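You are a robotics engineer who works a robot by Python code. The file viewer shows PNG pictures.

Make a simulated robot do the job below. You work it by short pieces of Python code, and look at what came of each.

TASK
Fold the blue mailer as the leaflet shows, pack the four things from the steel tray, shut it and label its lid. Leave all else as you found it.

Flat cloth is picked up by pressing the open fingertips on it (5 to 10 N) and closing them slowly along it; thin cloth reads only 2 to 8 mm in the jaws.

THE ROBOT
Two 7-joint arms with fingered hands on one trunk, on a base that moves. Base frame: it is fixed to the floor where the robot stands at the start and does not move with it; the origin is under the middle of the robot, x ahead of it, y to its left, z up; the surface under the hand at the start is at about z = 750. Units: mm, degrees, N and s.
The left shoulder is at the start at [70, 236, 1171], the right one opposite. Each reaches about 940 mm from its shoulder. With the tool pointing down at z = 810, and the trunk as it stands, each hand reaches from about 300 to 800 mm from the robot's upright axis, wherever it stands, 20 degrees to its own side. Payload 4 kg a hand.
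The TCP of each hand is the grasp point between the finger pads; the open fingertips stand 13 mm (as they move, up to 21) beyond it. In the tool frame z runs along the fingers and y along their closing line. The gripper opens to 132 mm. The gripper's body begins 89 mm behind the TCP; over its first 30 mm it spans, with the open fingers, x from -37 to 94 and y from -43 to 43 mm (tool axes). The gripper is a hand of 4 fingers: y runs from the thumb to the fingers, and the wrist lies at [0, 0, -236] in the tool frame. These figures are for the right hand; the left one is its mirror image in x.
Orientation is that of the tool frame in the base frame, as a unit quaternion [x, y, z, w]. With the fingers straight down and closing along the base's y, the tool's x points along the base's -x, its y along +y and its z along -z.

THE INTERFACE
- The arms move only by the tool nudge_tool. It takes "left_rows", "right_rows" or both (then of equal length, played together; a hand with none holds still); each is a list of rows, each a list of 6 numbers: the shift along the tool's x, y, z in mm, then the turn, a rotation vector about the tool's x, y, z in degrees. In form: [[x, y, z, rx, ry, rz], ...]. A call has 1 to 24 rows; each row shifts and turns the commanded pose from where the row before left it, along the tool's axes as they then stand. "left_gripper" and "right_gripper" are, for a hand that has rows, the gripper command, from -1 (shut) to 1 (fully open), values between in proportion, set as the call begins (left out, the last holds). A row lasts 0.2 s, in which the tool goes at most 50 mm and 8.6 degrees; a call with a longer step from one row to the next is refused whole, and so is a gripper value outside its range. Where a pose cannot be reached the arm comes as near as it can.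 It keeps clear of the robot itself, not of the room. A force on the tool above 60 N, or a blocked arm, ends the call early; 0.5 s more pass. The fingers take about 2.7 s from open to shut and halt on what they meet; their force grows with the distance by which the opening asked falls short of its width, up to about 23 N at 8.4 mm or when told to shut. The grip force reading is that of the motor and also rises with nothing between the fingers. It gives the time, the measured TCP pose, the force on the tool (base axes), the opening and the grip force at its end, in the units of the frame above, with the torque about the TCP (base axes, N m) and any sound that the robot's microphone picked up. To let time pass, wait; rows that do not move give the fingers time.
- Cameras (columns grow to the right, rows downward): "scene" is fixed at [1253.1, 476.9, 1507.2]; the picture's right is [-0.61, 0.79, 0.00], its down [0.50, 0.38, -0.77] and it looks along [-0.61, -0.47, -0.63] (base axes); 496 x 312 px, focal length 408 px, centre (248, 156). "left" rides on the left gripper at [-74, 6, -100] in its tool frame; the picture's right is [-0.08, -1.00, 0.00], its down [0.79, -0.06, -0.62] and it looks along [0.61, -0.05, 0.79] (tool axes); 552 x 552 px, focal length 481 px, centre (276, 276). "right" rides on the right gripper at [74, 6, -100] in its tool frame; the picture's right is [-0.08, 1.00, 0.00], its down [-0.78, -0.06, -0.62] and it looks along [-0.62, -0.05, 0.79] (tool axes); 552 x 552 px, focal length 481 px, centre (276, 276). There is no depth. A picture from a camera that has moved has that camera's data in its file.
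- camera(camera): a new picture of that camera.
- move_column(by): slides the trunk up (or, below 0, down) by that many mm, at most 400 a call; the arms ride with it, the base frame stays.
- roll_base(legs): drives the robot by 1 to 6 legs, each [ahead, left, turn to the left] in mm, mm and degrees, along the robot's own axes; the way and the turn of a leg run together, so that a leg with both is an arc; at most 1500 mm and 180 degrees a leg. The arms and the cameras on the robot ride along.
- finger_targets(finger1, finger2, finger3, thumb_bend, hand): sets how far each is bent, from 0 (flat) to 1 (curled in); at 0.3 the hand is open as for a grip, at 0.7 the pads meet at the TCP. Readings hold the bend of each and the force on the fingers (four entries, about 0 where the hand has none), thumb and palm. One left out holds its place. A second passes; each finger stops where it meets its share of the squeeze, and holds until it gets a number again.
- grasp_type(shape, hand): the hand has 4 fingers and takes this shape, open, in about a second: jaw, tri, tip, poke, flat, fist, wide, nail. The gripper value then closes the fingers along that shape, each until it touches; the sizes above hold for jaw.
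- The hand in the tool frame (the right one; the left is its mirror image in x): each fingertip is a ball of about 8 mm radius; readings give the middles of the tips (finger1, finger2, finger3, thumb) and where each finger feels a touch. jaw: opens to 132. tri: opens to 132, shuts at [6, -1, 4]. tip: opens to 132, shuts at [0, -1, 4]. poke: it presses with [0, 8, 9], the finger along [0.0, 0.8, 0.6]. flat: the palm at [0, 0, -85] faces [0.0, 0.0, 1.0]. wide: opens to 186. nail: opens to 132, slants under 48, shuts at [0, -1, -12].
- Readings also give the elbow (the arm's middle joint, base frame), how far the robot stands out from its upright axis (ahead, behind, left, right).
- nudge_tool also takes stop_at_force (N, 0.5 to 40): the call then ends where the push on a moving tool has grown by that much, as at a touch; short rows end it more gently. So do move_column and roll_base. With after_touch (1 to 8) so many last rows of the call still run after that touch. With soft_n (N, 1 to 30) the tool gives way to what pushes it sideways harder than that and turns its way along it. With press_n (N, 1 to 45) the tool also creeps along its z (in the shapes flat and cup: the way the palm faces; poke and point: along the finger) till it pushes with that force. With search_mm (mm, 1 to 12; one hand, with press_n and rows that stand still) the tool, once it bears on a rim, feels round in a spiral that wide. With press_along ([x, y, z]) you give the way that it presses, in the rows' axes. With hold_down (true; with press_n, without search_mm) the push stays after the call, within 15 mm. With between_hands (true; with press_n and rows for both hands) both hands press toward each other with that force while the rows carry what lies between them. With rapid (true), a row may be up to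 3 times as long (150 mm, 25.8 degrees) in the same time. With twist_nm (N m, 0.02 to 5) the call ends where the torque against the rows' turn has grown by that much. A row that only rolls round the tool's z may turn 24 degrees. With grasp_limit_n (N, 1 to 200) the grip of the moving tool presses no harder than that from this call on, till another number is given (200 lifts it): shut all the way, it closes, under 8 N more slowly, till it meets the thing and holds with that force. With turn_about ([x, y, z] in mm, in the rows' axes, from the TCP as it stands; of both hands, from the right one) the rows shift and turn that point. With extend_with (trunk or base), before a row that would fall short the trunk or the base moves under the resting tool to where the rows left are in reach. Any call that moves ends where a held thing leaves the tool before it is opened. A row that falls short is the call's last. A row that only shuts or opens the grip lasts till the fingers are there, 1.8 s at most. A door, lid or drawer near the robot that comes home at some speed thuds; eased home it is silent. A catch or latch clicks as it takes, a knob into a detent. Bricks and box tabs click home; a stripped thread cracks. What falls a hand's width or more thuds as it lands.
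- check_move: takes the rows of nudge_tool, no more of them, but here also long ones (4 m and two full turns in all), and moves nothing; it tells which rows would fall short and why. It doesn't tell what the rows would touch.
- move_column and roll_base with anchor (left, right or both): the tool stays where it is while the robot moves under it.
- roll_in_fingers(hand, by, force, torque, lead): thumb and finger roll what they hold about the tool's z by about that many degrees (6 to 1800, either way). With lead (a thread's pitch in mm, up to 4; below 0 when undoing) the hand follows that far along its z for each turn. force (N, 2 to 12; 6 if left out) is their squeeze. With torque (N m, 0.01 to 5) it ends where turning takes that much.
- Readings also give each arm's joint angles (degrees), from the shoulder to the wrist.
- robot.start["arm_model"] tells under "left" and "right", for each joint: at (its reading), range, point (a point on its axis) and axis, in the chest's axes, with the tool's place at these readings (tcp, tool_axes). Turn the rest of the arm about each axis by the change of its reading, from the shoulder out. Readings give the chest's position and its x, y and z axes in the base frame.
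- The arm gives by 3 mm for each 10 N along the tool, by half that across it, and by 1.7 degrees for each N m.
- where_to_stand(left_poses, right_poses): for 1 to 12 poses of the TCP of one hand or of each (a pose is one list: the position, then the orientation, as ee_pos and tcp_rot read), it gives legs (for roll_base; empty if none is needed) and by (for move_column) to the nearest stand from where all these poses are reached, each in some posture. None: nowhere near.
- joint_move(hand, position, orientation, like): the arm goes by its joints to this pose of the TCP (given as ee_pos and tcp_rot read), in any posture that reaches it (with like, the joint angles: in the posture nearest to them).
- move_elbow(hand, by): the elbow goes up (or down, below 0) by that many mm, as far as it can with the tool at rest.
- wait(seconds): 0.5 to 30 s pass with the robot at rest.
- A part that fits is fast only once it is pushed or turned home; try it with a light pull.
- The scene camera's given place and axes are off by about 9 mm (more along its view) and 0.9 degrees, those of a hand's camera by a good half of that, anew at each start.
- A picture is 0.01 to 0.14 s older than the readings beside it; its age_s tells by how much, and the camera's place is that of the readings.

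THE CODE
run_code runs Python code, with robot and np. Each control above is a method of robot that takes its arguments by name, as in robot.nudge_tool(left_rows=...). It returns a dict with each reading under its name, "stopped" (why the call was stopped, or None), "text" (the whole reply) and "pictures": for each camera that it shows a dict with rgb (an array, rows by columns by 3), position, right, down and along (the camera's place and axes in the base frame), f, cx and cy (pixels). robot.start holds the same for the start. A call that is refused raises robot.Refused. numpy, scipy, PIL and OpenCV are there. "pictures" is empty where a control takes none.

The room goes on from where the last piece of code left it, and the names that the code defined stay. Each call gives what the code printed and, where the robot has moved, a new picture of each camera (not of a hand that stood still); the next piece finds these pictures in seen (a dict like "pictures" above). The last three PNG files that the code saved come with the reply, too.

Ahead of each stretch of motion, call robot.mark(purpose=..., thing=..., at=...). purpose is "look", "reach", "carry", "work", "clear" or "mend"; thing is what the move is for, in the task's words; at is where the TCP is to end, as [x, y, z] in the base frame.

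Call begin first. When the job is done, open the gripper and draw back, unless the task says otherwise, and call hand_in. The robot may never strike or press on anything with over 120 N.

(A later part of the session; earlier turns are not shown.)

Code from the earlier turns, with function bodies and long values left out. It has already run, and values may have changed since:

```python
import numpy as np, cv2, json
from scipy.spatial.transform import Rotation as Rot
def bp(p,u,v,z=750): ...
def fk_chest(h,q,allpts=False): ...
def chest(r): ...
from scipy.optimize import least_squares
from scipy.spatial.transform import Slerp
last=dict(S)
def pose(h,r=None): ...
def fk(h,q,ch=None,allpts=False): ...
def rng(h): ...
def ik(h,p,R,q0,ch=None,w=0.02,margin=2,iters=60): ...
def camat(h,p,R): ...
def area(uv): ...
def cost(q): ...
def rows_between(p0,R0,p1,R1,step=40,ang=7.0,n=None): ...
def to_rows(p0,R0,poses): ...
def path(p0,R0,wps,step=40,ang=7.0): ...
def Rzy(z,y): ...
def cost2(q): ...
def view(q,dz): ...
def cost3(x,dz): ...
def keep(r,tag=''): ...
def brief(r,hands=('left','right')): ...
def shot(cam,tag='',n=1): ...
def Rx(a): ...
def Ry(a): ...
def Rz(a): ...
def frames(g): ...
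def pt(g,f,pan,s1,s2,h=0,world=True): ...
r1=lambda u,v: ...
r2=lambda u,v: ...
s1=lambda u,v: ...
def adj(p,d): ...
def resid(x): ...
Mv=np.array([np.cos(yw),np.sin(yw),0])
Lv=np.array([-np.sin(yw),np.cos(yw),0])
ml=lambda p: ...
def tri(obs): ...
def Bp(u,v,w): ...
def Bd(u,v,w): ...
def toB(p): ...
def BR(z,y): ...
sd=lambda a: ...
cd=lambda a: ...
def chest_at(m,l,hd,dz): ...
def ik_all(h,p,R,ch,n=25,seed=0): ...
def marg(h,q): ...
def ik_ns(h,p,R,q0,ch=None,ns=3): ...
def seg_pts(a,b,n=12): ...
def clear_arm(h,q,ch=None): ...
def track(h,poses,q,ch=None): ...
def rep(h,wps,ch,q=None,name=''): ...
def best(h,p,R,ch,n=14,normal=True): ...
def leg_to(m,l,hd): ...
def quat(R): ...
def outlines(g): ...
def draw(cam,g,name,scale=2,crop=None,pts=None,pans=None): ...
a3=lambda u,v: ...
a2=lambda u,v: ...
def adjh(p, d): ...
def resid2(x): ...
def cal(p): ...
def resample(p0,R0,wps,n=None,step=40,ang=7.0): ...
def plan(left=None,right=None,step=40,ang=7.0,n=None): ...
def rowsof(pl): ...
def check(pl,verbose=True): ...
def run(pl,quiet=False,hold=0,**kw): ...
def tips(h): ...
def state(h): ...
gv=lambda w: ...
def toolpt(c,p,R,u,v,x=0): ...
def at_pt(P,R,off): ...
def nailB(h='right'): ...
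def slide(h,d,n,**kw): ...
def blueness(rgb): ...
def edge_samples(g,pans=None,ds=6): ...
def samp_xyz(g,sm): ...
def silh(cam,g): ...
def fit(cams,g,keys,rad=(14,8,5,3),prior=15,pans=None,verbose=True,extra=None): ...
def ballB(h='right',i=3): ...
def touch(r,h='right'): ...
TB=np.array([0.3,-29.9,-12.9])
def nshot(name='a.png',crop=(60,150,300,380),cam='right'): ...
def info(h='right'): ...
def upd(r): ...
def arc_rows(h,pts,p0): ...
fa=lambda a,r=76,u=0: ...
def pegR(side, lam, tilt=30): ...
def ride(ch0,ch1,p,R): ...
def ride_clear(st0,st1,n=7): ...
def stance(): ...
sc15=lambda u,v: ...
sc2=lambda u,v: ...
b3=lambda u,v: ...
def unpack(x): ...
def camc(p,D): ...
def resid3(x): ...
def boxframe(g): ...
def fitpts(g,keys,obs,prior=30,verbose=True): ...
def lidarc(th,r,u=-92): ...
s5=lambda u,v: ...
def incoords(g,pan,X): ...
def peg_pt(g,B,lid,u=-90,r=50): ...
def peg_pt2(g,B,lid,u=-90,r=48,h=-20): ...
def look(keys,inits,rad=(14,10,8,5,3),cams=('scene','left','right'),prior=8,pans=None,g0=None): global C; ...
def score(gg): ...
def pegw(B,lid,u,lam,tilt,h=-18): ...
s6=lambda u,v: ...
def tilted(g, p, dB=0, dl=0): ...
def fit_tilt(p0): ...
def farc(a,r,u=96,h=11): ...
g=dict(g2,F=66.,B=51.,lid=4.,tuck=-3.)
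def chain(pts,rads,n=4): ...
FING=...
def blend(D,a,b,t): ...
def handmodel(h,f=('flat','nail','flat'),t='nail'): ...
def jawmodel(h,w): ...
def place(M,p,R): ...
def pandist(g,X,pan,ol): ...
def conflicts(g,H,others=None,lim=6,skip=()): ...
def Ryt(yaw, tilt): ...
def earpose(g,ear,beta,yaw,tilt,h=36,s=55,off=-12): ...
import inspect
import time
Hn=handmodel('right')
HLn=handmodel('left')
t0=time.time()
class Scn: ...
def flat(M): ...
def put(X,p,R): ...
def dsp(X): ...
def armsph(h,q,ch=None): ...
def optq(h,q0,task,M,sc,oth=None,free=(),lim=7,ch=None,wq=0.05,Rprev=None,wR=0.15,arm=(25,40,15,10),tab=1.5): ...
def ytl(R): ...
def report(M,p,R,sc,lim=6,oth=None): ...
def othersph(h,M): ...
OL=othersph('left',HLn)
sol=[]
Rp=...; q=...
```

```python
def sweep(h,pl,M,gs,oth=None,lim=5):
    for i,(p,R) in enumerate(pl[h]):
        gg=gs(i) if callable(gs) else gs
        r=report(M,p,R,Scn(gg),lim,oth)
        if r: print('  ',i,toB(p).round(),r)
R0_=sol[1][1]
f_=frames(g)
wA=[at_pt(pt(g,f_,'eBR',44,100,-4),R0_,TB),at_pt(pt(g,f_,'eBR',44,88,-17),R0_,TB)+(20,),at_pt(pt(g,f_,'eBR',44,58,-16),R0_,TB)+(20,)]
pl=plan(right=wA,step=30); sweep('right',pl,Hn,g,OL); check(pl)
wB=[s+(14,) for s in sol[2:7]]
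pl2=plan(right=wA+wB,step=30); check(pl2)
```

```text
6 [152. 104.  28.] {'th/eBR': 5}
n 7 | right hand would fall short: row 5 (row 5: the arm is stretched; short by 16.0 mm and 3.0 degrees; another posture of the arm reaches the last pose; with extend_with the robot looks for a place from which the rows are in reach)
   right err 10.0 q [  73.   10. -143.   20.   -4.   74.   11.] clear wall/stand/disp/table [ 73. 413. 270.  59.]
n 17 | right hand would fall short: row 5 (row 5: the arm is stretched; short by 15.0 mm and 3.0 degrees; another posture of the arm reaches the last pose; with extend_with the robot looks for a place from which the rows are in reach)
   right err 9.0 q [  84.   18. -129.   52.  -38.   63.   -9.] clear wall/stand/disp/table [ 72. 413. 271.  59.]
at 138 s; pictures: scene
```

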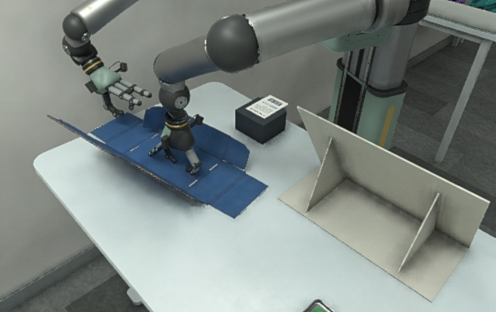

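```python
q=np.array(last['right_joint angles']); Rp=pose('right')[1]; wA=[]
for hh,ss,off in [(42,95,8),(42,89,-12),(42,76,-16),(42,58,-15)]:
    P=pt(g,f_,'eBR',hh,ss,off); sc=Scn(g)
    q,c=optq('right',q,lambda p,R:(p+R@TB-P)*2,Hn,sc,OL,free=[('th',slice(0,3),['eBR'])],Rprev=Rp,lim=4,wR=0.08)
    p,R=fk('right',q); Rp=R; wA.append((p,R,22)); print(round(c,1),toB(P).round(),np.linalg.norm(p+R@TB-P).round(1),q.round(),*ytl(R),report(Hn,p,R,sc,oth=OL),clear_arm('right',q).round())
sol=[]
for be,hh,ss in [(25,42,56),(50,42,55),(75,40,55),(100,38,55),(125,34,55),(145,32,55),(158,32,55)]:
    gg=dict(g,eBR=be); P=pt(gg,frames(gg),'eBR',hh,ss,-12); sc=Scn(dict(gg,eBR=max(be,0)))
    q,c=optq('right',q,lambda p,R:(p+R@TB-P)*2,Hn,sc,OL,free=[('th',slice(0,3),['eBR'])],Rprev=Rp)
    p,R=fk('right',q); Rp=R; sol.append((p,R)); print(be,round(c,1),toB(P).round(),np.linalg.norm(p+R@TB-P).round(1),q.round(),*ytl(R),report(Hn,p,R,sc,oth=OL),clear_arm('right',q).round())
wA[0]=wA[0][:2]
pl=plan(right=wA,step=30); sweep('right',pl,Hn,g,OL); check(pl)
pl2=plan(right=wA+[s+(14,) for s in sol[:5]],step=30); check(pl2)
```

```text
1.8 [218. 100.  38.] 0.0 [  78.    9. -132.   22.  -47.   61.   -4.] z [-0.5  0.1 -0.9] y [-0.9 -0.2  0.4] {} [115. 415. 308.  80.]
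0.1 [212. 115.  25.] 0.0 [  76.    7. -131.   20.  -43.   59.   -3.] z [-0.4  0.1 -0.9] y [-0.9 -0.2  0.4] {'f2/eBR': 4} [127. 409. 297.  66.]
0.1 [199. 118.  23.] 0.0 [  76.    7. -131.   20.  -41.   60.   -5.] z [-0.5  0.1 -0.9] y [-0.8 -0.3  0.4] {'f2/eBR': 4, 'th/eBR': 5} [130. 408. 294.  63.]
0.0 [181. 118.  23.] 0.0 [  76.    7. -130.   22.  -42.   61.   -5.] z [-0.5  0.1 -0.8] y [-0.8 -0.3  0.5] {'th/eBR': 4} [143. 406. 295.  63.]
25 0.3 [179.  96.  41.] 0.0 [  79.   10. -130.   29.  -47.   61.   -8.] z [-0.5  0.1 -0.8] y [-0.8 -0.3  0.5] {'th/eBR': 1} [136. 421. 317.  81.]
50 0.2 [167.  79.  54.] 0.0 [  82.   12. -128.   35.  -52.   61.   -9.] z [-0.6  0.  -0.8] y [-0.8 -0.3  0.5] {'th/eBR': 1} [139. 431. 323.  95.]
75 0.2 [149.  66.  63.] 0.0 [  84.   14. -126.   41.  -55.   59.  -10.] z [-0.6 -0.  -0.8] y [-0.8 -0.3  0.6] {'th/eBR': 1} [152. 437. 308. 103.]
100 0.1 [125.  60.  65.] 0.0 [  84.   15. -124.   45.  -57.   57.   -9.] z [-0.6 -0.1 -0.8] y [-0.8 -0.3  0.6] {'th/eBR': 1} [171. 438. 292. 105.]
125 0.1 [101.  60.  59.] 0.0 [  82.   14. -122.   45.  -56.   58.   -7.] z [-0.6 -0.1 -0.8] y [-0.7 -0.3  0.6] {'th/eBR': 0, 'other': 15} [187. 435. 278.  97.]
145 5.9 [85. 67. 51.] 0.2 [  77.   11. -120.   34.  -57.   66.    6.] z [-0.7 -0.  -0.7] y [-0.7  0.   0.7] {'th/eBR': 1, 'other': 14} [179. 420. 268.  85.]
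158 3.3 [76. 75. 45.] 0.2 [  76.    7. -116.   29.  -61.   61.   17.] z [-0.7  0.  -0.7] y [-0.7  0.3  0.7] {'th/eBR': 1, 'other': 15} [197. 407. 266.  80.]
   5 [168. 111.  24.] {'f2/eBR': 4, 'th/eBR': 5}
   6 [149. 110.  26.] {'th/eBR': 4}
n 7 | every row is in reach
   right err 0.0 q [  77.    9. -131.   26.  -38.   60.   -1.] clear wall/stand/disp/table [ 84. 415. 304.  63.]
n 16 | every row is in reach
   right err 0.0 q [  83.   14. -124.   46.  -53.   59.   -4.] clear wall/stand/disp/table [ 85. 415. 278.  63.]
at 138 s; pictures: scene
```

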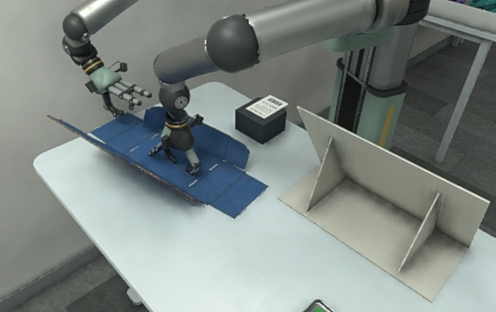

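```python
robot.mark(purpose='reach',thing='back right ear of the mailer',at=wA[-1][0].tolist())
pl=plan(right=wA,step=30); r=run(pl); info()
if not r['stopped']:
    robot.mark(purpose='work',thing='back right ear of the mailer',at=sol[4][0].tolist())
    r=run(plan(right=[s+(12,) for s in sol[:5]])); info()
Rc=shot('right','eBR125'); S=shot('scene','eBR125',2)
draw(cal(Rc),dict(g,eBR=125),'r.png',2); draw(cal(S),dict(g,eBR=125),'s.png',4,(40,20,290,220))
```

```text
t=140.5 stopped=None
 R p=[755.3, -374.1, 776.2] F=[0.8, 0.4, -0.4] w=39.2 ff=[0.0, 0.0, 0.1, 0.0, 0.1, 0.0] q=[76, 8, -126, 24, -47, 57, -9]
  | clock: 140.5
  | left_ee_pos: [665.5, -172.8, 748.6]
  | left_tcp_rot: [1.0, -0.022, 0.002, 0.007]
  | left_contact_force: [0.4, 2.6, 33.2]
  | left_still pressing with: 32
  | left_wrist_torque: [-0.04, 0.02, 0.11]
  | left_grip_width: 40.5
  | left_grasp_force: 0.1
  | left_shape: nail
  | left_bend: [0.01, 0.62, 0.02, 0.44]
  | left_finger forces: [0.0, 19.2, 0.0, 0.1, 14.0, 0.0]
  | left_fingertips: [[-23.1, 102.1, -10.3], [0.0, 28.0, -11.5], [22.6, 100.9, -11.2], [0.2, -29.4, -12.5]]
  | left_touch: [-, [-1.6, 24.0, -2.8], -, [-0.3, -30.3, -3.6]]
  | left_joint angles: [83.7, 4.3, -119.2, 82.9, -59.2, -3.3, 106.7]
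  | left_elbow: [722.8, 67.8, 1206.1]
  | right_ee_pos: [755.3, -374.1, 776.2]
  | right_tcp_rot: [-0.135, 0.954, 0.248, 0.106]
  | right_contact_force: [0.8, 0.4, -0.4]
  | right_wrist_torque: [-0.04, -0.01, 0.02]
  | right_grip_width: 39.2
  | right_grasp_force: 0.0
  | right_shape: nail
  | right_bend: [0.02, 0.62, 0.02, 0.44]
  | right_finger forces: [0.0, 0.0, 0.1, 0.0, 0.1, 0.0]
  | right_fingertips: [[23.1, 101.3, -11.5], [0.1, 27.8, -11.4], [-22.6, 99.8, -10.0], [-0.5, -30.3, -11.8]]
  | right_joint angles: [76.3, 8.1, -126.0, 24.0, -46.7, 56.7, -9.4]
  | right_elbow: [469.9, -352.2, 1160.7]
  | right joints allow a turn about the tool's z of: [180.0, -190.0]
  | trunk travel left (down, up): [-740.0, 200.0]
  | robot x, y, heading: [248.9, 71.0, -29.8]
  | stands out: [751.0, 288.0, 309.0, 337.0]
  | chest position: [250.5, 67.9, 1260.6]
  | chest axes: [[0.868, -0.4966, -0.0016], [0.4966, 0.868, 0.0003], [0.0012, -0.001, 1.0]]
F [-0.4  0.8 -0.4] ff [0.0, 0.0, 0.1, 0.0, 0.1, 0.0] thumb [179.3 115.3  21.3] tool [ -0.5 -30.3 -11.8] touch-rel [None, None, None, None]
t=143.9 stopped=None
 R p=[701.7, -299.2, 819.9] F=[-0.4, -1.7, 0.3] w=39.0 ff=[0.0, 0.0, 0.0, 0.0, 0.7, 0.1] q=[81, 13, -120, 41, -62, 57, -12]
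  | clock: 143.9
  | left_ee_pos: [665.5, -172.8, 748.9]
  | left_tcp_rot: [1.0, -0.022, 0.002, 0.006]
  | left_contact_force: [0.2, 2.4, 32.7]
  | left_still pressing with: 32
  | left_wrist_torque: [-0.02, 0.04, 0.13]
  | left_grip_width: 40.5
  | left_grasp_force: 0.0
  | left_shape: nail
  | left_bend: [0.01, 0.62, 0.02, 0.45]
  | left_finger forces: [0.0, 19.2, 0.0, 0.0, 14.4, 0.0]
  | left_fingertips: [[-23.1, 102.1, -10.3], [0.0, 28.0, -11.5], [22.6, 100.9, -11.2], [0.2, -29.4, -12.5]]
  | left_touch: [-, [-1.3, 24.0, -2.9], -, [-0.6, -29.2, -3.9]]
  | left_joint angles: [83.7, 4.3, -119.2, 82.8, -59.3, -3.2, 106.6]
  | left_elbow: [723.8, 66.6, 1205.1]
  | right_ee_pos: [701.7, -299.2, 819.9]
  | right_tcp_rot: [-0.144, 0.928, 0.344, 0.02]
  | right_contact_force: [-0.4, -1.7, 0.3]
  | right_wrist_torque: [-0.05, -0.02, 0.02]
  | right_grip_width: 39.0
  | right_grasp_force: 0.1
  | right_shape: nail
  | right_bend: [0.01, 0.62, 0.02, 0.45]
  | right_finger forces: [0.0, 0.0, 0.0, 0.0, 0.7, 0.1]
  | right_fingertips: [[23.1, 101.3, -11.5], [0.1, 27.8, -11.4], [-22.6, 99.8, -10.0], [0.5, -28.7, -11.8]]
  | right_touch: [-, -, -, [-6.3, -23.0, -2.7]]
  | right_joint angles: [81.4, 12.7, -119.9, 41.4, -61.5, 57.3, -12.0]
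  | right_elbow: [461.7, -380.3, 1194.1]
  | right joints allow a turn about the tool's z of: [200.0, -200.0]
  | trunk travel left (down, up): [-740.0, 200.0]
  | robot x, y, heading: [248.9, 71.0, -29.8]
  | stands out: [728.0, 288.0, 309.0, 368.0]
  | chest position: [250.4, 68.0, 1260.8]
  | chest axes: [[0.868, -0.4966, -0.0015], [0.4966, 0.868, 0.0003], [0.0011, -0.001, 1.0]]
F [ 1.7 -0.4  0.3] ff [0.0, 0.0, 0.0, 0.0, 0.7, 0.1] thumb [102.2  60.8  59. ] tool [  0.5 -28.7 -11.8] touch-rel [None, None, None, [-6.8, 5.7, 9.1]]
at 144 s; pictures: scene, right, r.png, s.png
```

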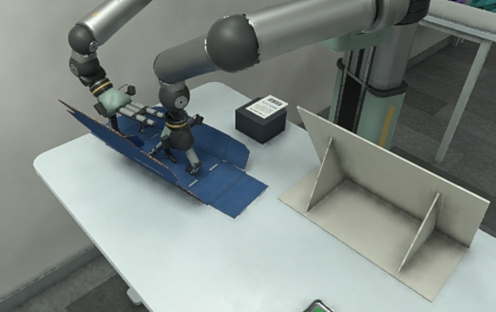

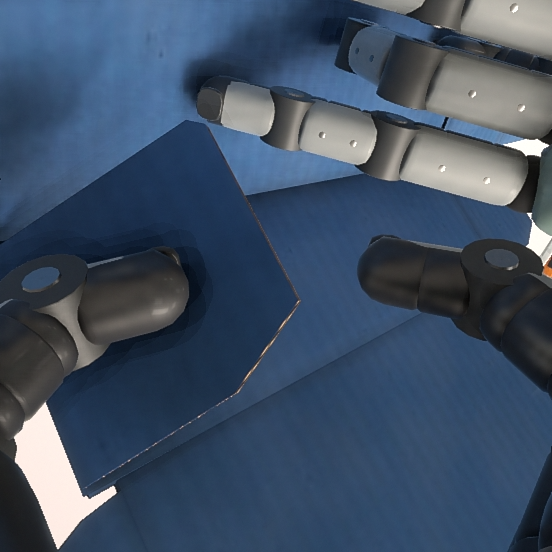

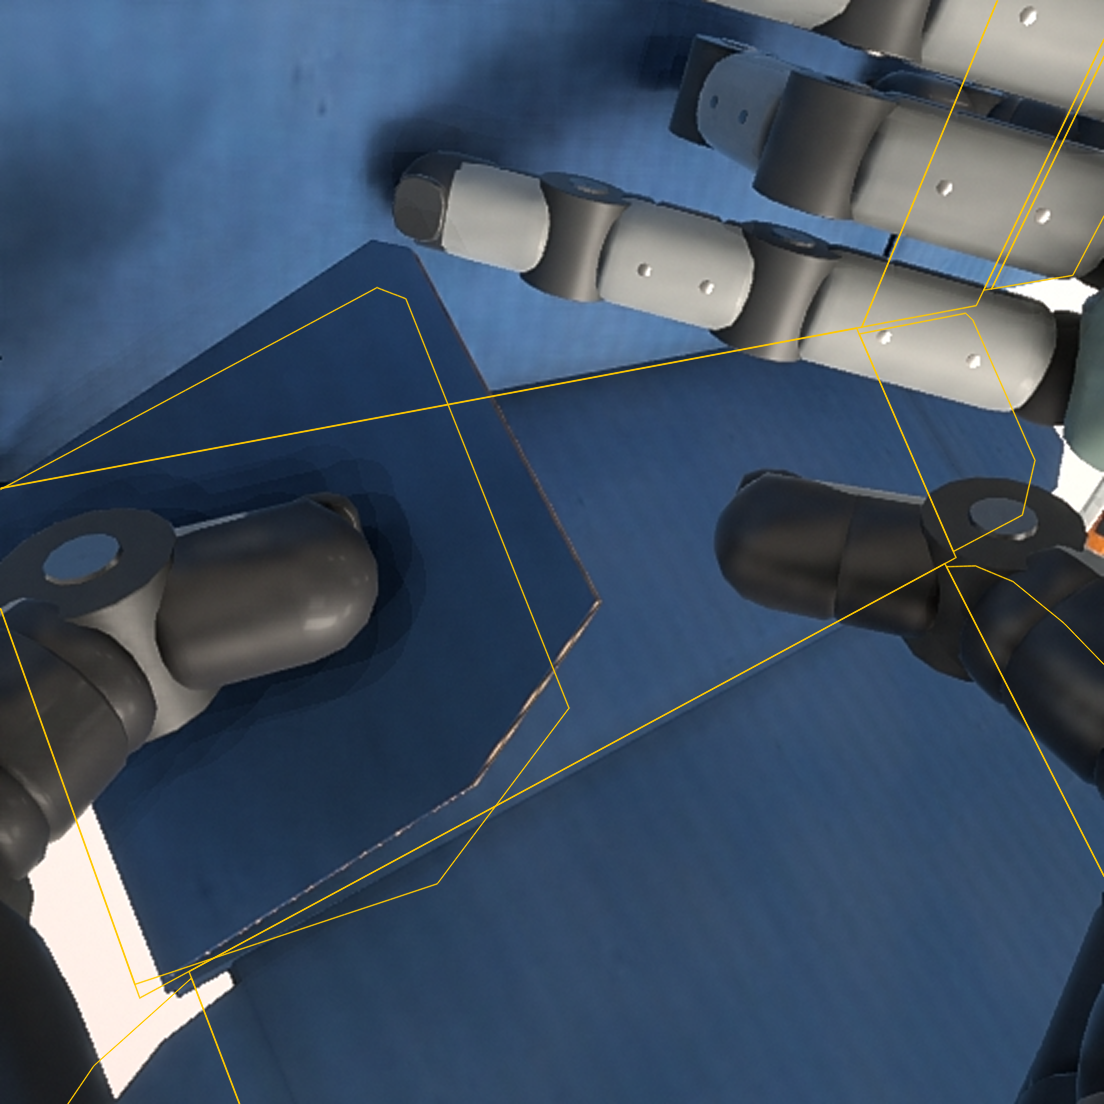

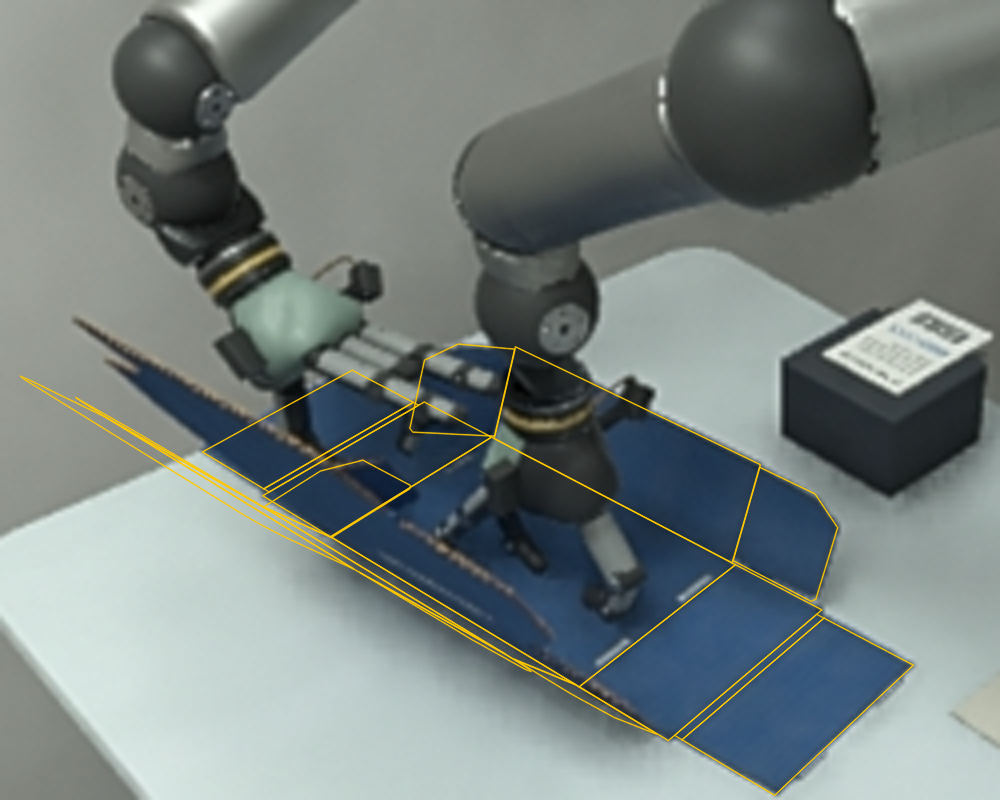

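```python
Sc=S; S=robot.start
def brief(r,hands=('left','right')):
    s='t=%.1f stopped=%s'%(r.get('clock',0),r.get('stopped'))
    for h in hands:
        if h+'_ee_pos' in r: s+='\n %s B=%s F=%s w=%s ff=%s q=%s'%(h[0].upper(),toB(r[h+'_ee_pos']).round(1),(boxframe(g)[1].T@r.get(h+'_contact_force')).round(1),r.get(h+'_grip_width'),r.get(h+'_finger forces'),np.round(r.get(h+'_joint angles')).astype(int).tolist())
    for ln in r['text'].split('\n'):
        k=ln.split(':')[0]
        if k not in S and not k.endswith(('_touch','still pressing with')) and not ln.startswith('at ') and ln.strip(): s+='\n  | '+ln
    print(s)
c=cal(Rc)
g=fitpts(dict(g,eBR=125),['B','eBR'],[(c,'eBR','eh','Le',(299,300)),(c,'eBR','H-2','ec',(237,393)),(c,'eBR',5,'Le',(206,123)),(c,'eBR','H-2',0,(84,489)),(c,'eBR',2,'Le-3',(186,120))])
draw(c,g,'r.png',2); draw(cal(Sc),g,'s.png',4,(40,20,290,220))
print(incoords(g,'eBR',tips('right')[3][None]))
```

```text
{'B': (61.8, 0.6), 'eBR': (132.2, 1.0)} rms 1.64
[[ 43.1  46.7 -14.6]]
at 144 s; pictures: r.png, s.png
```

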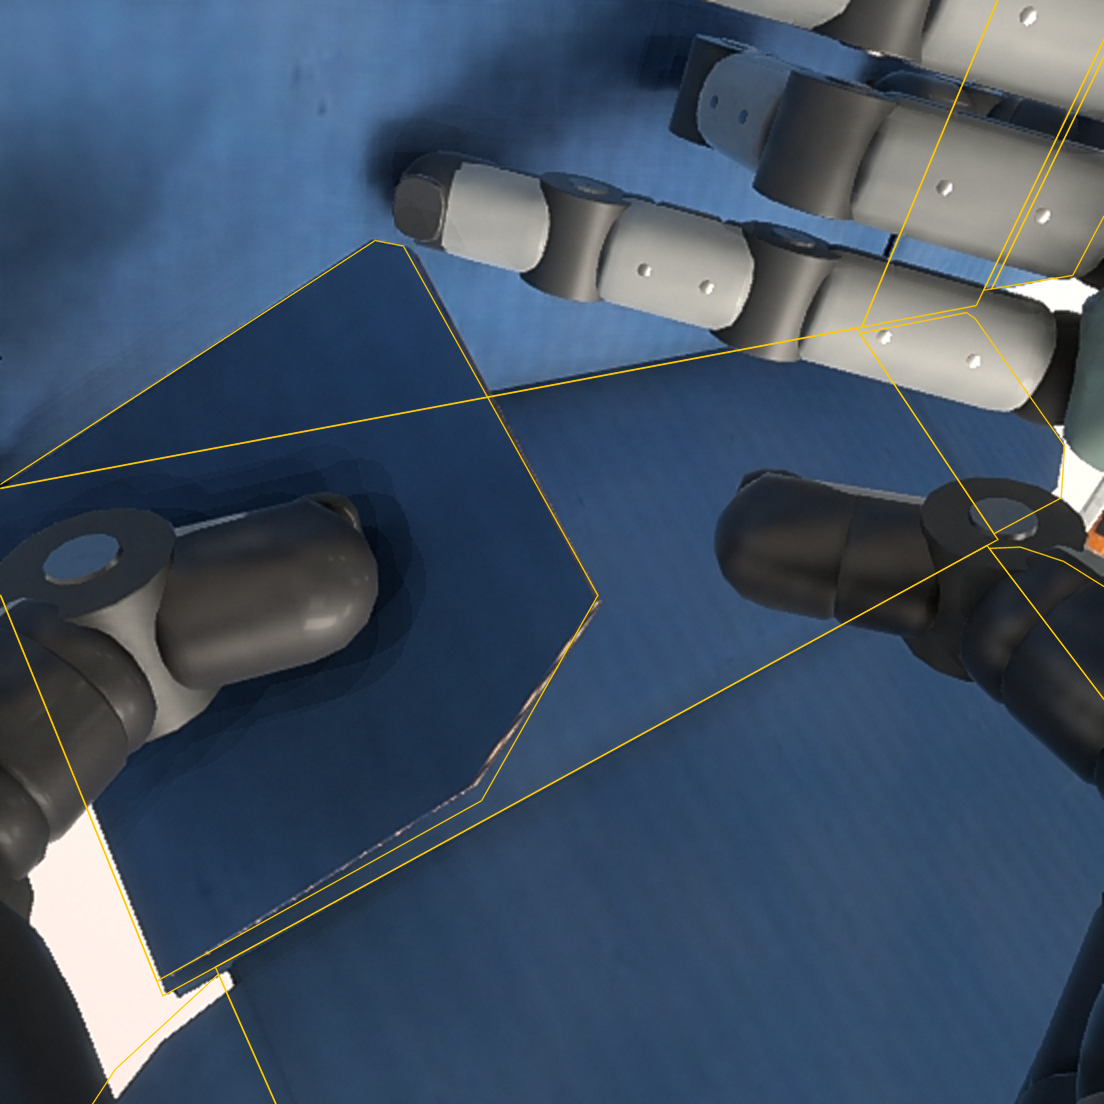

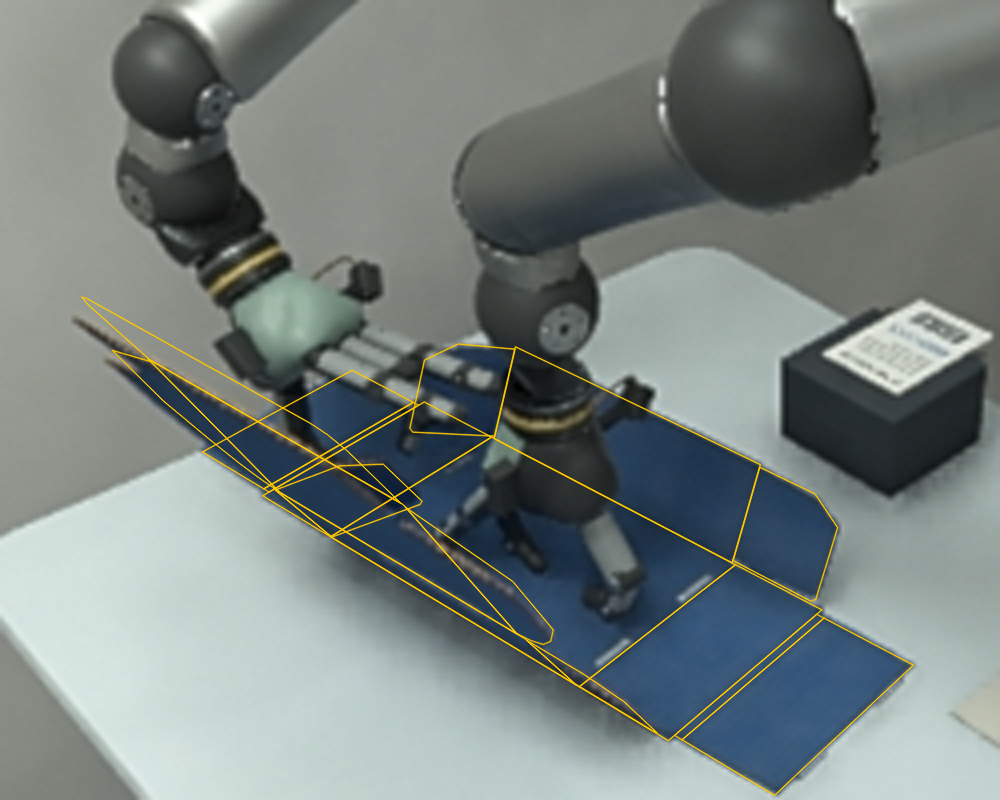

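```python
g['B']=60.5
q=np.array(last['right_joint angles']); Rp=pose('right')[1]; sol=[]
for be,hh,ss in [(144,42,48),(156,41,49)]:
    gg=dict(g,eBR=be); P=pt(gg,frames(gg),'eBR',hh,ss,-13); sc=Scn(gg)
    q,c=optq('right',q,lambda p,R:(p+R@TB-P)*2,Hn,sc,OL,free=[('th',slice(0,4),['eBR'])],Rprev=Rp,lim=5)
    p,R=fk('right',q); Rp=R; sol.append((p,R,10)); print(be,round(c,1),toB(P).round(),np.linalg.norm(p+R@TB-P).round(1),q.round(),*ytl(R),report(Hn,p,R,sc,oth=OL),clear_arm('right',q).round())
pl=plan(right=sol)
if check(pl):
    robot.mark(purpose='work',thing='back right ear of the mailer',at=sol[-1][0].tolist())
    r=run(pl); info()
    Rc=shot('right','eBR155'); draw(cal(Rc),dict(g,eBR=156),'r.png',2)
```

```text
144 0.4 [92. 66. 56.] 0.1 [  79.   12. -121.   38.  -58.   63.  -12.] z [-0.7 -0.  -0.7] y [-0.7 -0.3  0.7] {'th/eBR': 1, 'other': 15} [181. 427. 277.  91.]
156 4.1 [83. 72. 51.] 0.2 [  76.   10. -118.   30.  -58.   68.   -0.] z [-0.8  0.  -0.6] y [-0.6 -0.   0.8] {'th/eBR': 1, 'other': 14} [172. 416. 268.  83.]
n 4 | every row is in reach
   right err 0.0 q [  76.   11. -118.   33.  -55.   67.    3.] clear wall/stand/disp/table [172. 421. 268.  83.]
t=145.2 stopped=None
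 R B=[53.8 72.6 66.9] F=[-0.2 -0.6  0.6] w=39.7 ff=[0.0, 0.0, 0.0, 0.0, 0.9, 0.0] q=[75, 9, -116, 28, -62, 67, -4]
  | right joints allow a turn about the tool's z of: [180.0, -230.0]
F [-0.2 -0.6  0.6] ff [0.0, 0.0, 0.0, 0.0, 0.9, 0.0] thumb [83.2 72.8 52.2] tool [  0.6 -30.  -13.3] touch-rel [None, None, None, [-6.8, -2.3, 9.4]]
at 145 s; pictures: scene, right, r.png
```

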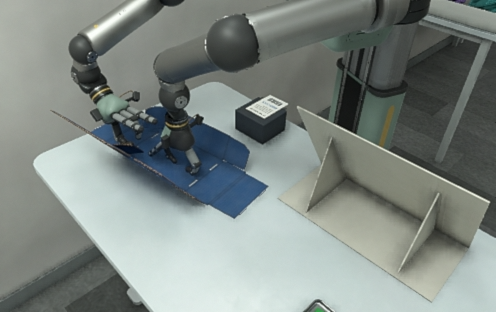

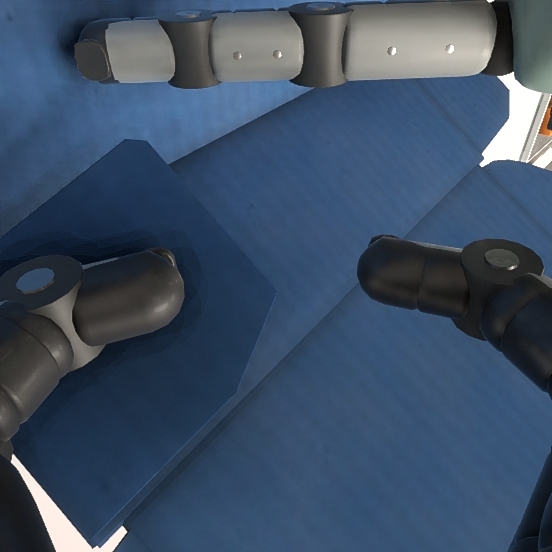

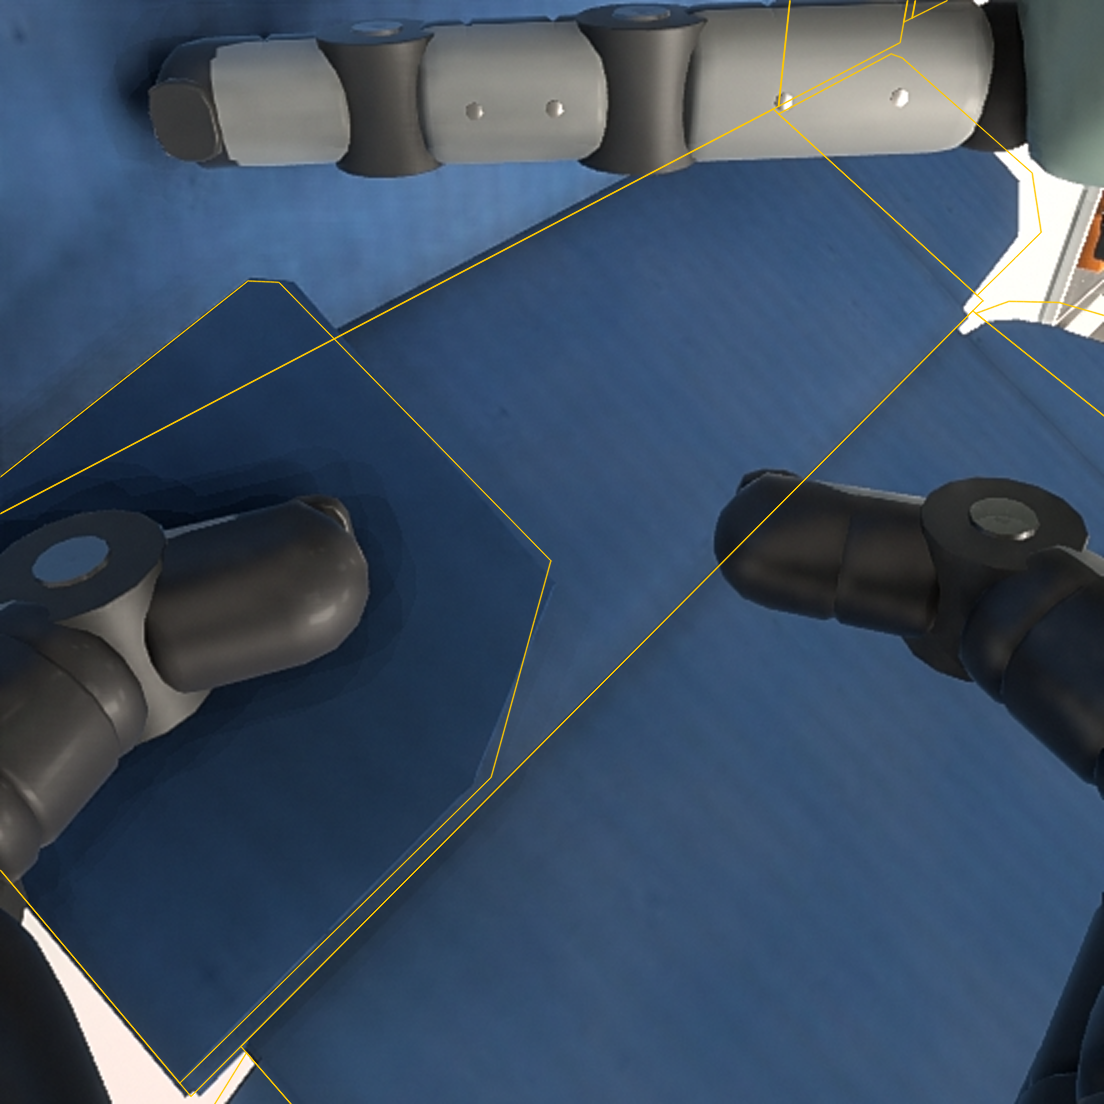

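```python
for v in (-74,-60,-40,0,74):
    us=np.arange(230,320,0.5); l=np.array([ml(Bp(u,v,0))[1] for u in us]); print(v,'table edge u',us[np.argmin(abs(l+394))])
gR=dict(g,eBR=85,B=60)
def sidept(gg,sd_,r,v,off):
    f=frames(gg)
    if r<=gg['Hs']: return pt(gg,f,sd_,v,r,off)
    return pt(gg,f,sd_+'2',v,r-gg['Hs']-gg['s'],off)
Hn4=handmodel('right',[blend(FING,'shut','open',0.75),'nail',blend(FING,'shut','open',0.75)])
for M,name in((Hn,'nail'),(Hn4,'curled')):
  print(name)
  q=np.array([84,16,-138,36,-61,72,-13.]); Rp=Ryt(90,30); solR=[]
  for ph,rr,v in [(-4,157,-58),(0,157,-58),(8,150,-55),(20,135,-45),(40,115,-30),(60,108,-20),(80,108,-20),(98,108,-20)]:
    gg=dict(gR,R=ph); P=sidept(gg,'R',rr,v,-12); gg['R']=max(ph,0)
    if ph>70: gg.update(eBR=ph,eFR=ph)
    sc=Scn(gg)
    q,c=optq('right',q,lambda p,R:(p+R@TB-P)*2,M,sc,OL,free=[('th',slice(0,5),['R2'])],Rprev=Rp,lim=6,arm=(35,40,15,-30))
    p,R=fk('right',q); Rp=R; solR.append((p,R)); print(ph,round(c,1),toB(P).round(),np.linalg.norm(p+R@TB-P).round(1),q.round(),*ytl(R),report(M,p,R,sc,oth=OL),clear_arm('right',q).round())
```

```text
-74 table edge u 268.0
-60 table edge u 270.5
-40 table edge u 273.5
0 table edge u 279.5
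74 table edge u 290.5
nail
-4 419.5 [282. -58. -23.] 6.8 [  75.   19. -139.   28.  -55.   65.  -12.] z [-0.5 -0.1 -0.9] y [-0.9 -0.1  0.5] {'f2/R2': 3, 'th/R2': 5, 'th/table': -27} [ 31. 440. 314.  27.]
0 0.1 [283. -58. -12.] 0.0 [  76.   19. -139.   28.  -56.   63.  -13.] z [-0.5 -0.1 -0.9] y [-0.9 -0.1  0.5] {'f2/R2': 6, 'th/R2': 0, 'th/table': -22} [ 35. 440. 317.  31.]
8 0.4 [276. -55.   9.] 0.2 [  79.   19. -138.   32.  -61.   61.  -14.] z [-0.5 -0.1 -0.9] y [-0.9 -0.1  0.5] {'th/R2': 0, 'th/table': -1} [ 45. 443. 330.  52.]
20 0.4 [257. -45.  35.] 0.1 [  81.   19. -138.   34.  -62.   66.  -14.] z [-0.5 -0.1 -0.8] y [-0.8 -0.1  0.6] {'th/R2': 1} [ 47. 445. 328.  76.]
40 0.2 [222. -30.  65.] 0.0 [  84.   18. -136.   38.  -67.   68.  -13.] z [-0.6 -0.1 -0.8] y [-0.8 -0.1  0.6] {'th/R2': 1} [ 71. 446. 316. 105.]
60 0.1 [190. -20.  88.] 0.0 [  87.   17. -133.   42.  -70.   67.  -12.] z [-0.6 -0.2 -0.8] y [-0.8 -0.   0.6] {'th/R2': 1} [100. 446. 306. 126.]
80 68.4 [156. -20. 104.] 0.3 [  60.   27. -100.   23.  -76.  104.   -3.] z [-0.8  0.5  0.1] y [0.2 0.2 0.9] {'f2/R2': 3, 'th/R2': 1} [ 30. 447. 253.  78.]
98 2.0 [123. -20. 109.] 0.2 [  64.   27. -102.   32.  -76.   96.   -3.] z [-0.9  0.4 -0. ] y [0.1 0.3 1. ] {'th/R1': 5, 'th/R2': 1} [ 55. 449. 242.  97.]
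curled
-4 421.3 [282. -58. -23.] 6.9 [  75.   19. -139.   28.  -54.   65.  -16.] z [-0.5 -0.1 -0.9] y [-0.8 -0.1  0.5] {'f2/R2': 3, 'f3/R': 4, 'th/R2': 4, 'th/table': -27} [ 28. 441. 315.  27.]
0 0.2 [283. -58. -12.] 0.1 [  76.   19. -139.   29.  -56.   63.  -18.] z [-0.5 -0.1 -0.9] y [-0.9 -0.2  0.5] {'f3/R': 6, 'th/R2': 0, 'th/table': -22} [ 34. 442. 319.  31.]
8 0.4 [276. -55.   9.] 0.2 [  79.   20. -138.   34.  -60.   61.  -19.] z [-0.5 -0.1 -0.9] y [-0.9 -0.2  0.5] {'th/R2': 0, 'th/table': -1} [ 44. 445. 332.  52.]
20 0.5 [257. -45.  35.] 0.1 [  81.   20. -138.   35.  -62.   66.  -18.] z [-0.5 -0.1 -0.8] y [-0.8 -0.1  0.6] {'th/R2': 1} [ 45. 446. 328.  76.]
40 0.2 [222. -30.  65.] 0.0 [  85.   19. -136.   39.  -66.   68.  -17.] z [-0.6 -0.1 -0.8] y [-0.8 -0.1  0.6] {'th/R2': 1} [ 69. 447. 315. 105.]
60 0.1 [190. -20.  88.] 0.0 [  87.   18. -133.   43.  -70.   67.  -16.] z [-0.6 -0.2 -0.8] y [-0.8 -0.1  0.6] {'th/R2': 1} [ 98. 447. 305. 127.]
80 0.2 [156. -20. 104.] 0.0 [  89.   18. -130.   48.  -73.   65.  -15.] z [-0.6 -0.2 -0.7] y [-0.7 -0.1  0.7] {'th/R2': 1} [128. 448. 289. 142.]
98 0.1 [123. -20. 109.] 0.0 [  88.   17. -126.   51.  -75.   64.  -12.] z [-0.7 -0.2 -0.7] y [-0.7 -0.1  0.7] {'th/R2': 1} [158. 447. 271. 145.]
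at 145 s; pictures: none, as the robot has not moved
```

```python
def interp_tab(T,x): 
    T=np.array(T,float); return [np.interp(x,T[:,0],T[:,k]) for k in range(1,T.shape[1])]
TabR=[(0,156,-60,96,29),(8,150,-55,98,30),(20,135,-45,100,30),(40,118,-30,105,28),(60,112,-15,110,22),(80,112,-10,116,14),(98,112,-10,118,4)]
q=np.array([76,19,-139,28,-56,63,-13.])
for ph in [0,4,8,14,20,30,40,50,60,70,80,90,98]:
    rr,v,yaw,tilt=interp_tab(TabR,ph)
    gg=dict(gR,R=ph); P=sidept(gg,'R',rr,v,-12)
    if ph>70: gg.update(eBR=ph,eFR=ph)
    p,R=at_pt(P,Ryt(yaw,tilt),TB); q,e=ik_ns('right',p,R,q)
    print(ph,toB(P).round(),round(e),q.round(),report(Hn,p,R,Scn(gg),8,OL),clear_arm('right',q).round())
```

```text
0 [282. -60. -12.] 0 [  76.   23. -130.   33.  -59.   56.  -16.] {'f2/R2': 6, 'th/R2': 0, 'th/table': -22} [ 30. 449. 328.  31.]
4 [279. -57.  -1.] 0 [  77.   24. -131.   35.  -60.   56.  -17.] {'th/R2': 0, 'th/table': -12} [ 32. 450. 333.  42.]
8 [276. -55.   9.] 0 [  79.   24. -131.   37.  -61.   57.  -17.] {'th/R2': 0, 'th/table': -2} [ 34. 451. 332.  52.]
14 [267. -50.  23.] 0 [  81.   25. -129.   41.  -62.   54.  -17.] {'f3/eFR': -1, 'th/R2': 0} [ 44. 453. 327.  66.]
20 [257. -45.  35.] 0 [  83.   26. -128.   44.  -64.   52.  -17.] {'f3/eFR': 4, 'th/R2': 0} [ 55. 454. 322.  78.]
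30 [241. -37.  53.] 0 [  86.   27. -126.   51.  -65.   48.  -15.] {'th/R2': 1} [ 76. 456. 314.  96.]
40 [224. -30.  67.] 0 [  88.   27. -124.   56.  -65.   45.  -14.] {'th/R2': 1} [ 99. 456. 305. 110.]
50 [209. -22.  80.] 0 [  90.   28. -123.   63.  -65.   39.  -11.] {'th/R2': 0} [119. 456. 296. 124.]
60 [192. -15.  91.] 0 [  92.   28. -122.   69.  -65.   35.   -8.] {'th/R2': 0} [119. 456. 288. 135.]
70 [175. -13. 101.] 0 [  94.   29. -121.   76.  -64.   29.   -4.] {'th/R2': 0} [117. 456. 275. 145.]
80 [157. -10. 108.] 0 [  96.   29. -121.   82.  -63.   23.   -1.] {'th/R2': 0} [118. 450. 262. 152.]
90 [138. -10. 112.] 0 [  97.   29. -120.   90.  -63.   15.    5.] {'th/R2': 0} [119. 423. 244. 154.]
98 [122. -10. 113.] 0 [  98.   27. -120.   94.  -62.    9.    9.] {'th/R2': 0} [124. 400. 230. 153.]
at 145 s; pictures: none, as the robot has not moved
```

```python
Rcur=pose('right')[1]; Rm=Ryt(100,38)
def sl(Ra,Rb,t): return Slerp([0,1],Rot.from_matrix(np.array([Ra,Rb])))(t).as_matrix()
w=[]
for be,t in[(125,0.3),(98,0.6),(72,0.9)]:
    gg=dict(g,eBR=be); w.append(at_pt(pt(gg,frames(gg),'eBR',42,49,-14),sl(Rcur,Rm,t),TB)+(18,))
w+=[at_pt(Bp(215,15,80),Ryt(96,36),TB),at_pt(Bp(268,-80,60),Ryt(90,31),TB),at_pt(Bp(280,-92,28),Ryt(88,29),TB)+(25,)]
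pl=plan(right=w,step=35); sweep('right',pl,Hn,dict(g,eBR=85),OL)
if check(pl):
    robot.mark(purpose='reach',thing='right side wall of the mailer',at=w[-1][0].tolist())
    r=run(pl); info()
    Rc=shot('right','edge',2); Sc=shot('scene','x',2); draw(cal(Rc),dict(g,eBR=85),'r.png',2,pts=[m*Mv-394*Lv+[0,0,750] for m in range(560,860,20)]); draw(cal(Sc),dict(g,eBR=85),'s.png',4,(40,20,290,220))
```

```text
0 [67. 63. 71.] {'th/eBR': -10, 'other': 19}
   1 [81. 56. 73.] {'th/eBR': -11}
   2 [97. 53. 72.] {'th/eBR': -10}
n 12 | every row is in reach
   right err 0.0 q [  83.   40. -122.   60.  -57.   42.   -3.] clear wall/stand/disp/table [ 25. 418. 273.  71.]
t=148.8 stopped=None
 R B=[246.7 -93.2  32.2] F=[-1.2 -0.1 -0.3] w=39.5 ff=[0.1, 0.0, 0.1, 0.0, 0.1, 0.0] q=[81, 42, -114, 60, -63, 38, -7]
  | right joints allow a turn about the tool's z of: [190.0, -190.0]
F [-1.2 -0.1 -0.3] ff [0.1, 0.0, 0.1, 0.0, 0.1, 0.0] thumb [278.6 -93.9  29.1] tool [ -0.3 -29.4 -12.8] touch-rel [None, None, None, None]
at 149 s; pictures: scene, right, r.png, s.png
```

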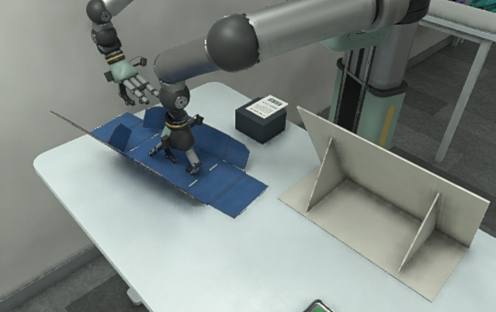

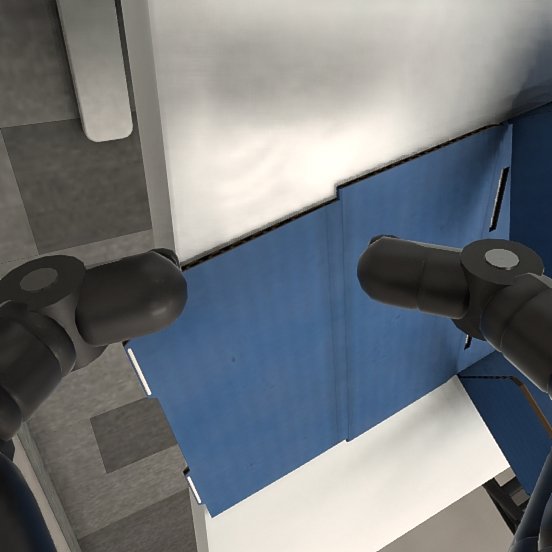

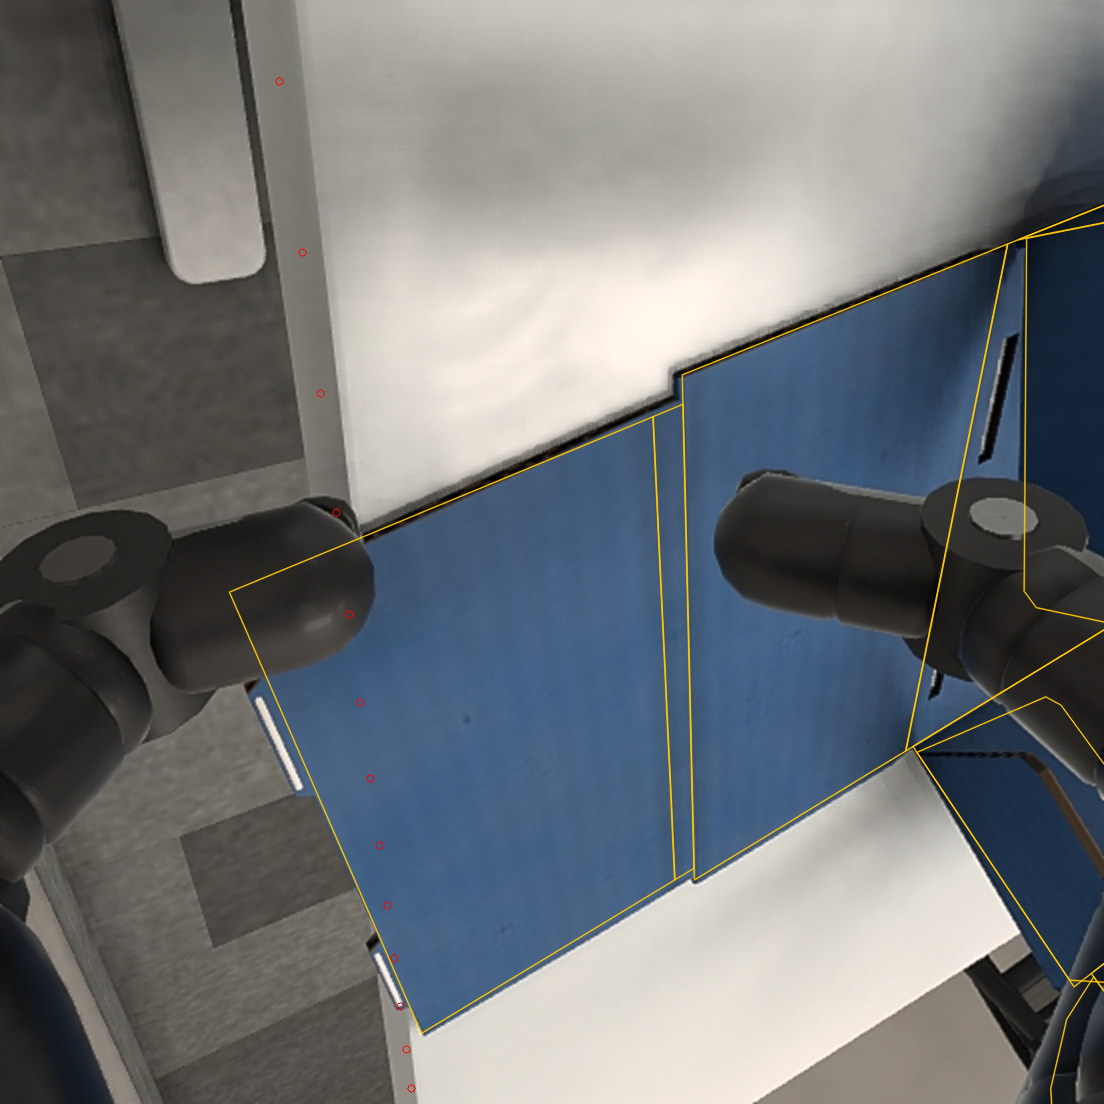

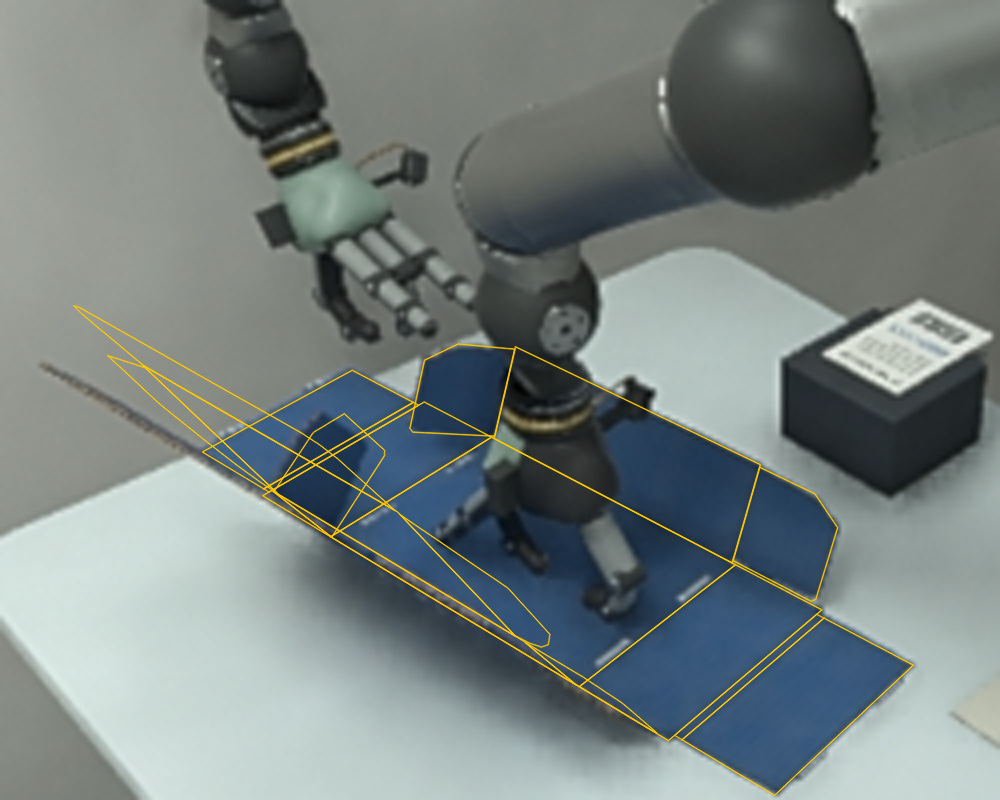

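```python
c=cal(Rc); cs=cal(Sc)
gt=fitpts(dict(g,eBR=70,B=54),['B','eBR'],[(c,'eBR',2,'Le-3',(512,377)),(c,'eBR',5,'Le',(518,381)),(cs,'eBR','eh','Le',(40+321/4,20+414/4)),(cs,'eBR',5,'Le',(40+365/4,20+448/4)),(cs,'eBR','H-2','ec',(40+294/4,20+428/4))])
draw(c,gt,'r.png',4,(400,250,552,552)); draw(cs,gt,'s.png',8,(70,90,200,180))
for uv in[(150,10),(163,130),(178,262),(208,548)]: print(toB(bp(c,uv,750)).round(1),ml(bp(c,uv,750)).round(1))
for uv in[(128,345),(150,396),(186,470),(200,503),(212,516),(340,187),(347,440)]: print(toB(bp(c,uv,751.7)).round(1))
```

```text
{'B': (54.3, 0.5), 'eBR': (75.3, 0.5)} rms 1.07
Traceback (most recent call last):
  File "code87", line 4, in <module>
    for uv in[(150,10),(163,130),(178,262),(208,548)]: print(toB(bp(c,uv,750)).round(1),ml(bp(c,uv,750)).round(1))
                                                                 ~~^^^^^^^^^^
  File "code2", line 6, in bp
    d=ray(p,u,v); t=(z-p['position'][2])/d[2]
  File "code2", line 3, in ray
    d=p['along']+p['right']*(u-p['cx'])/p['f']+p['down']*(v-p['cy'])/p['f']
                             ~^~~~~~~~
TypeError: unsupported operand type(s) for -: 'tuple' and 'float'
at 149 s; pictures: r.png, s.png
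```

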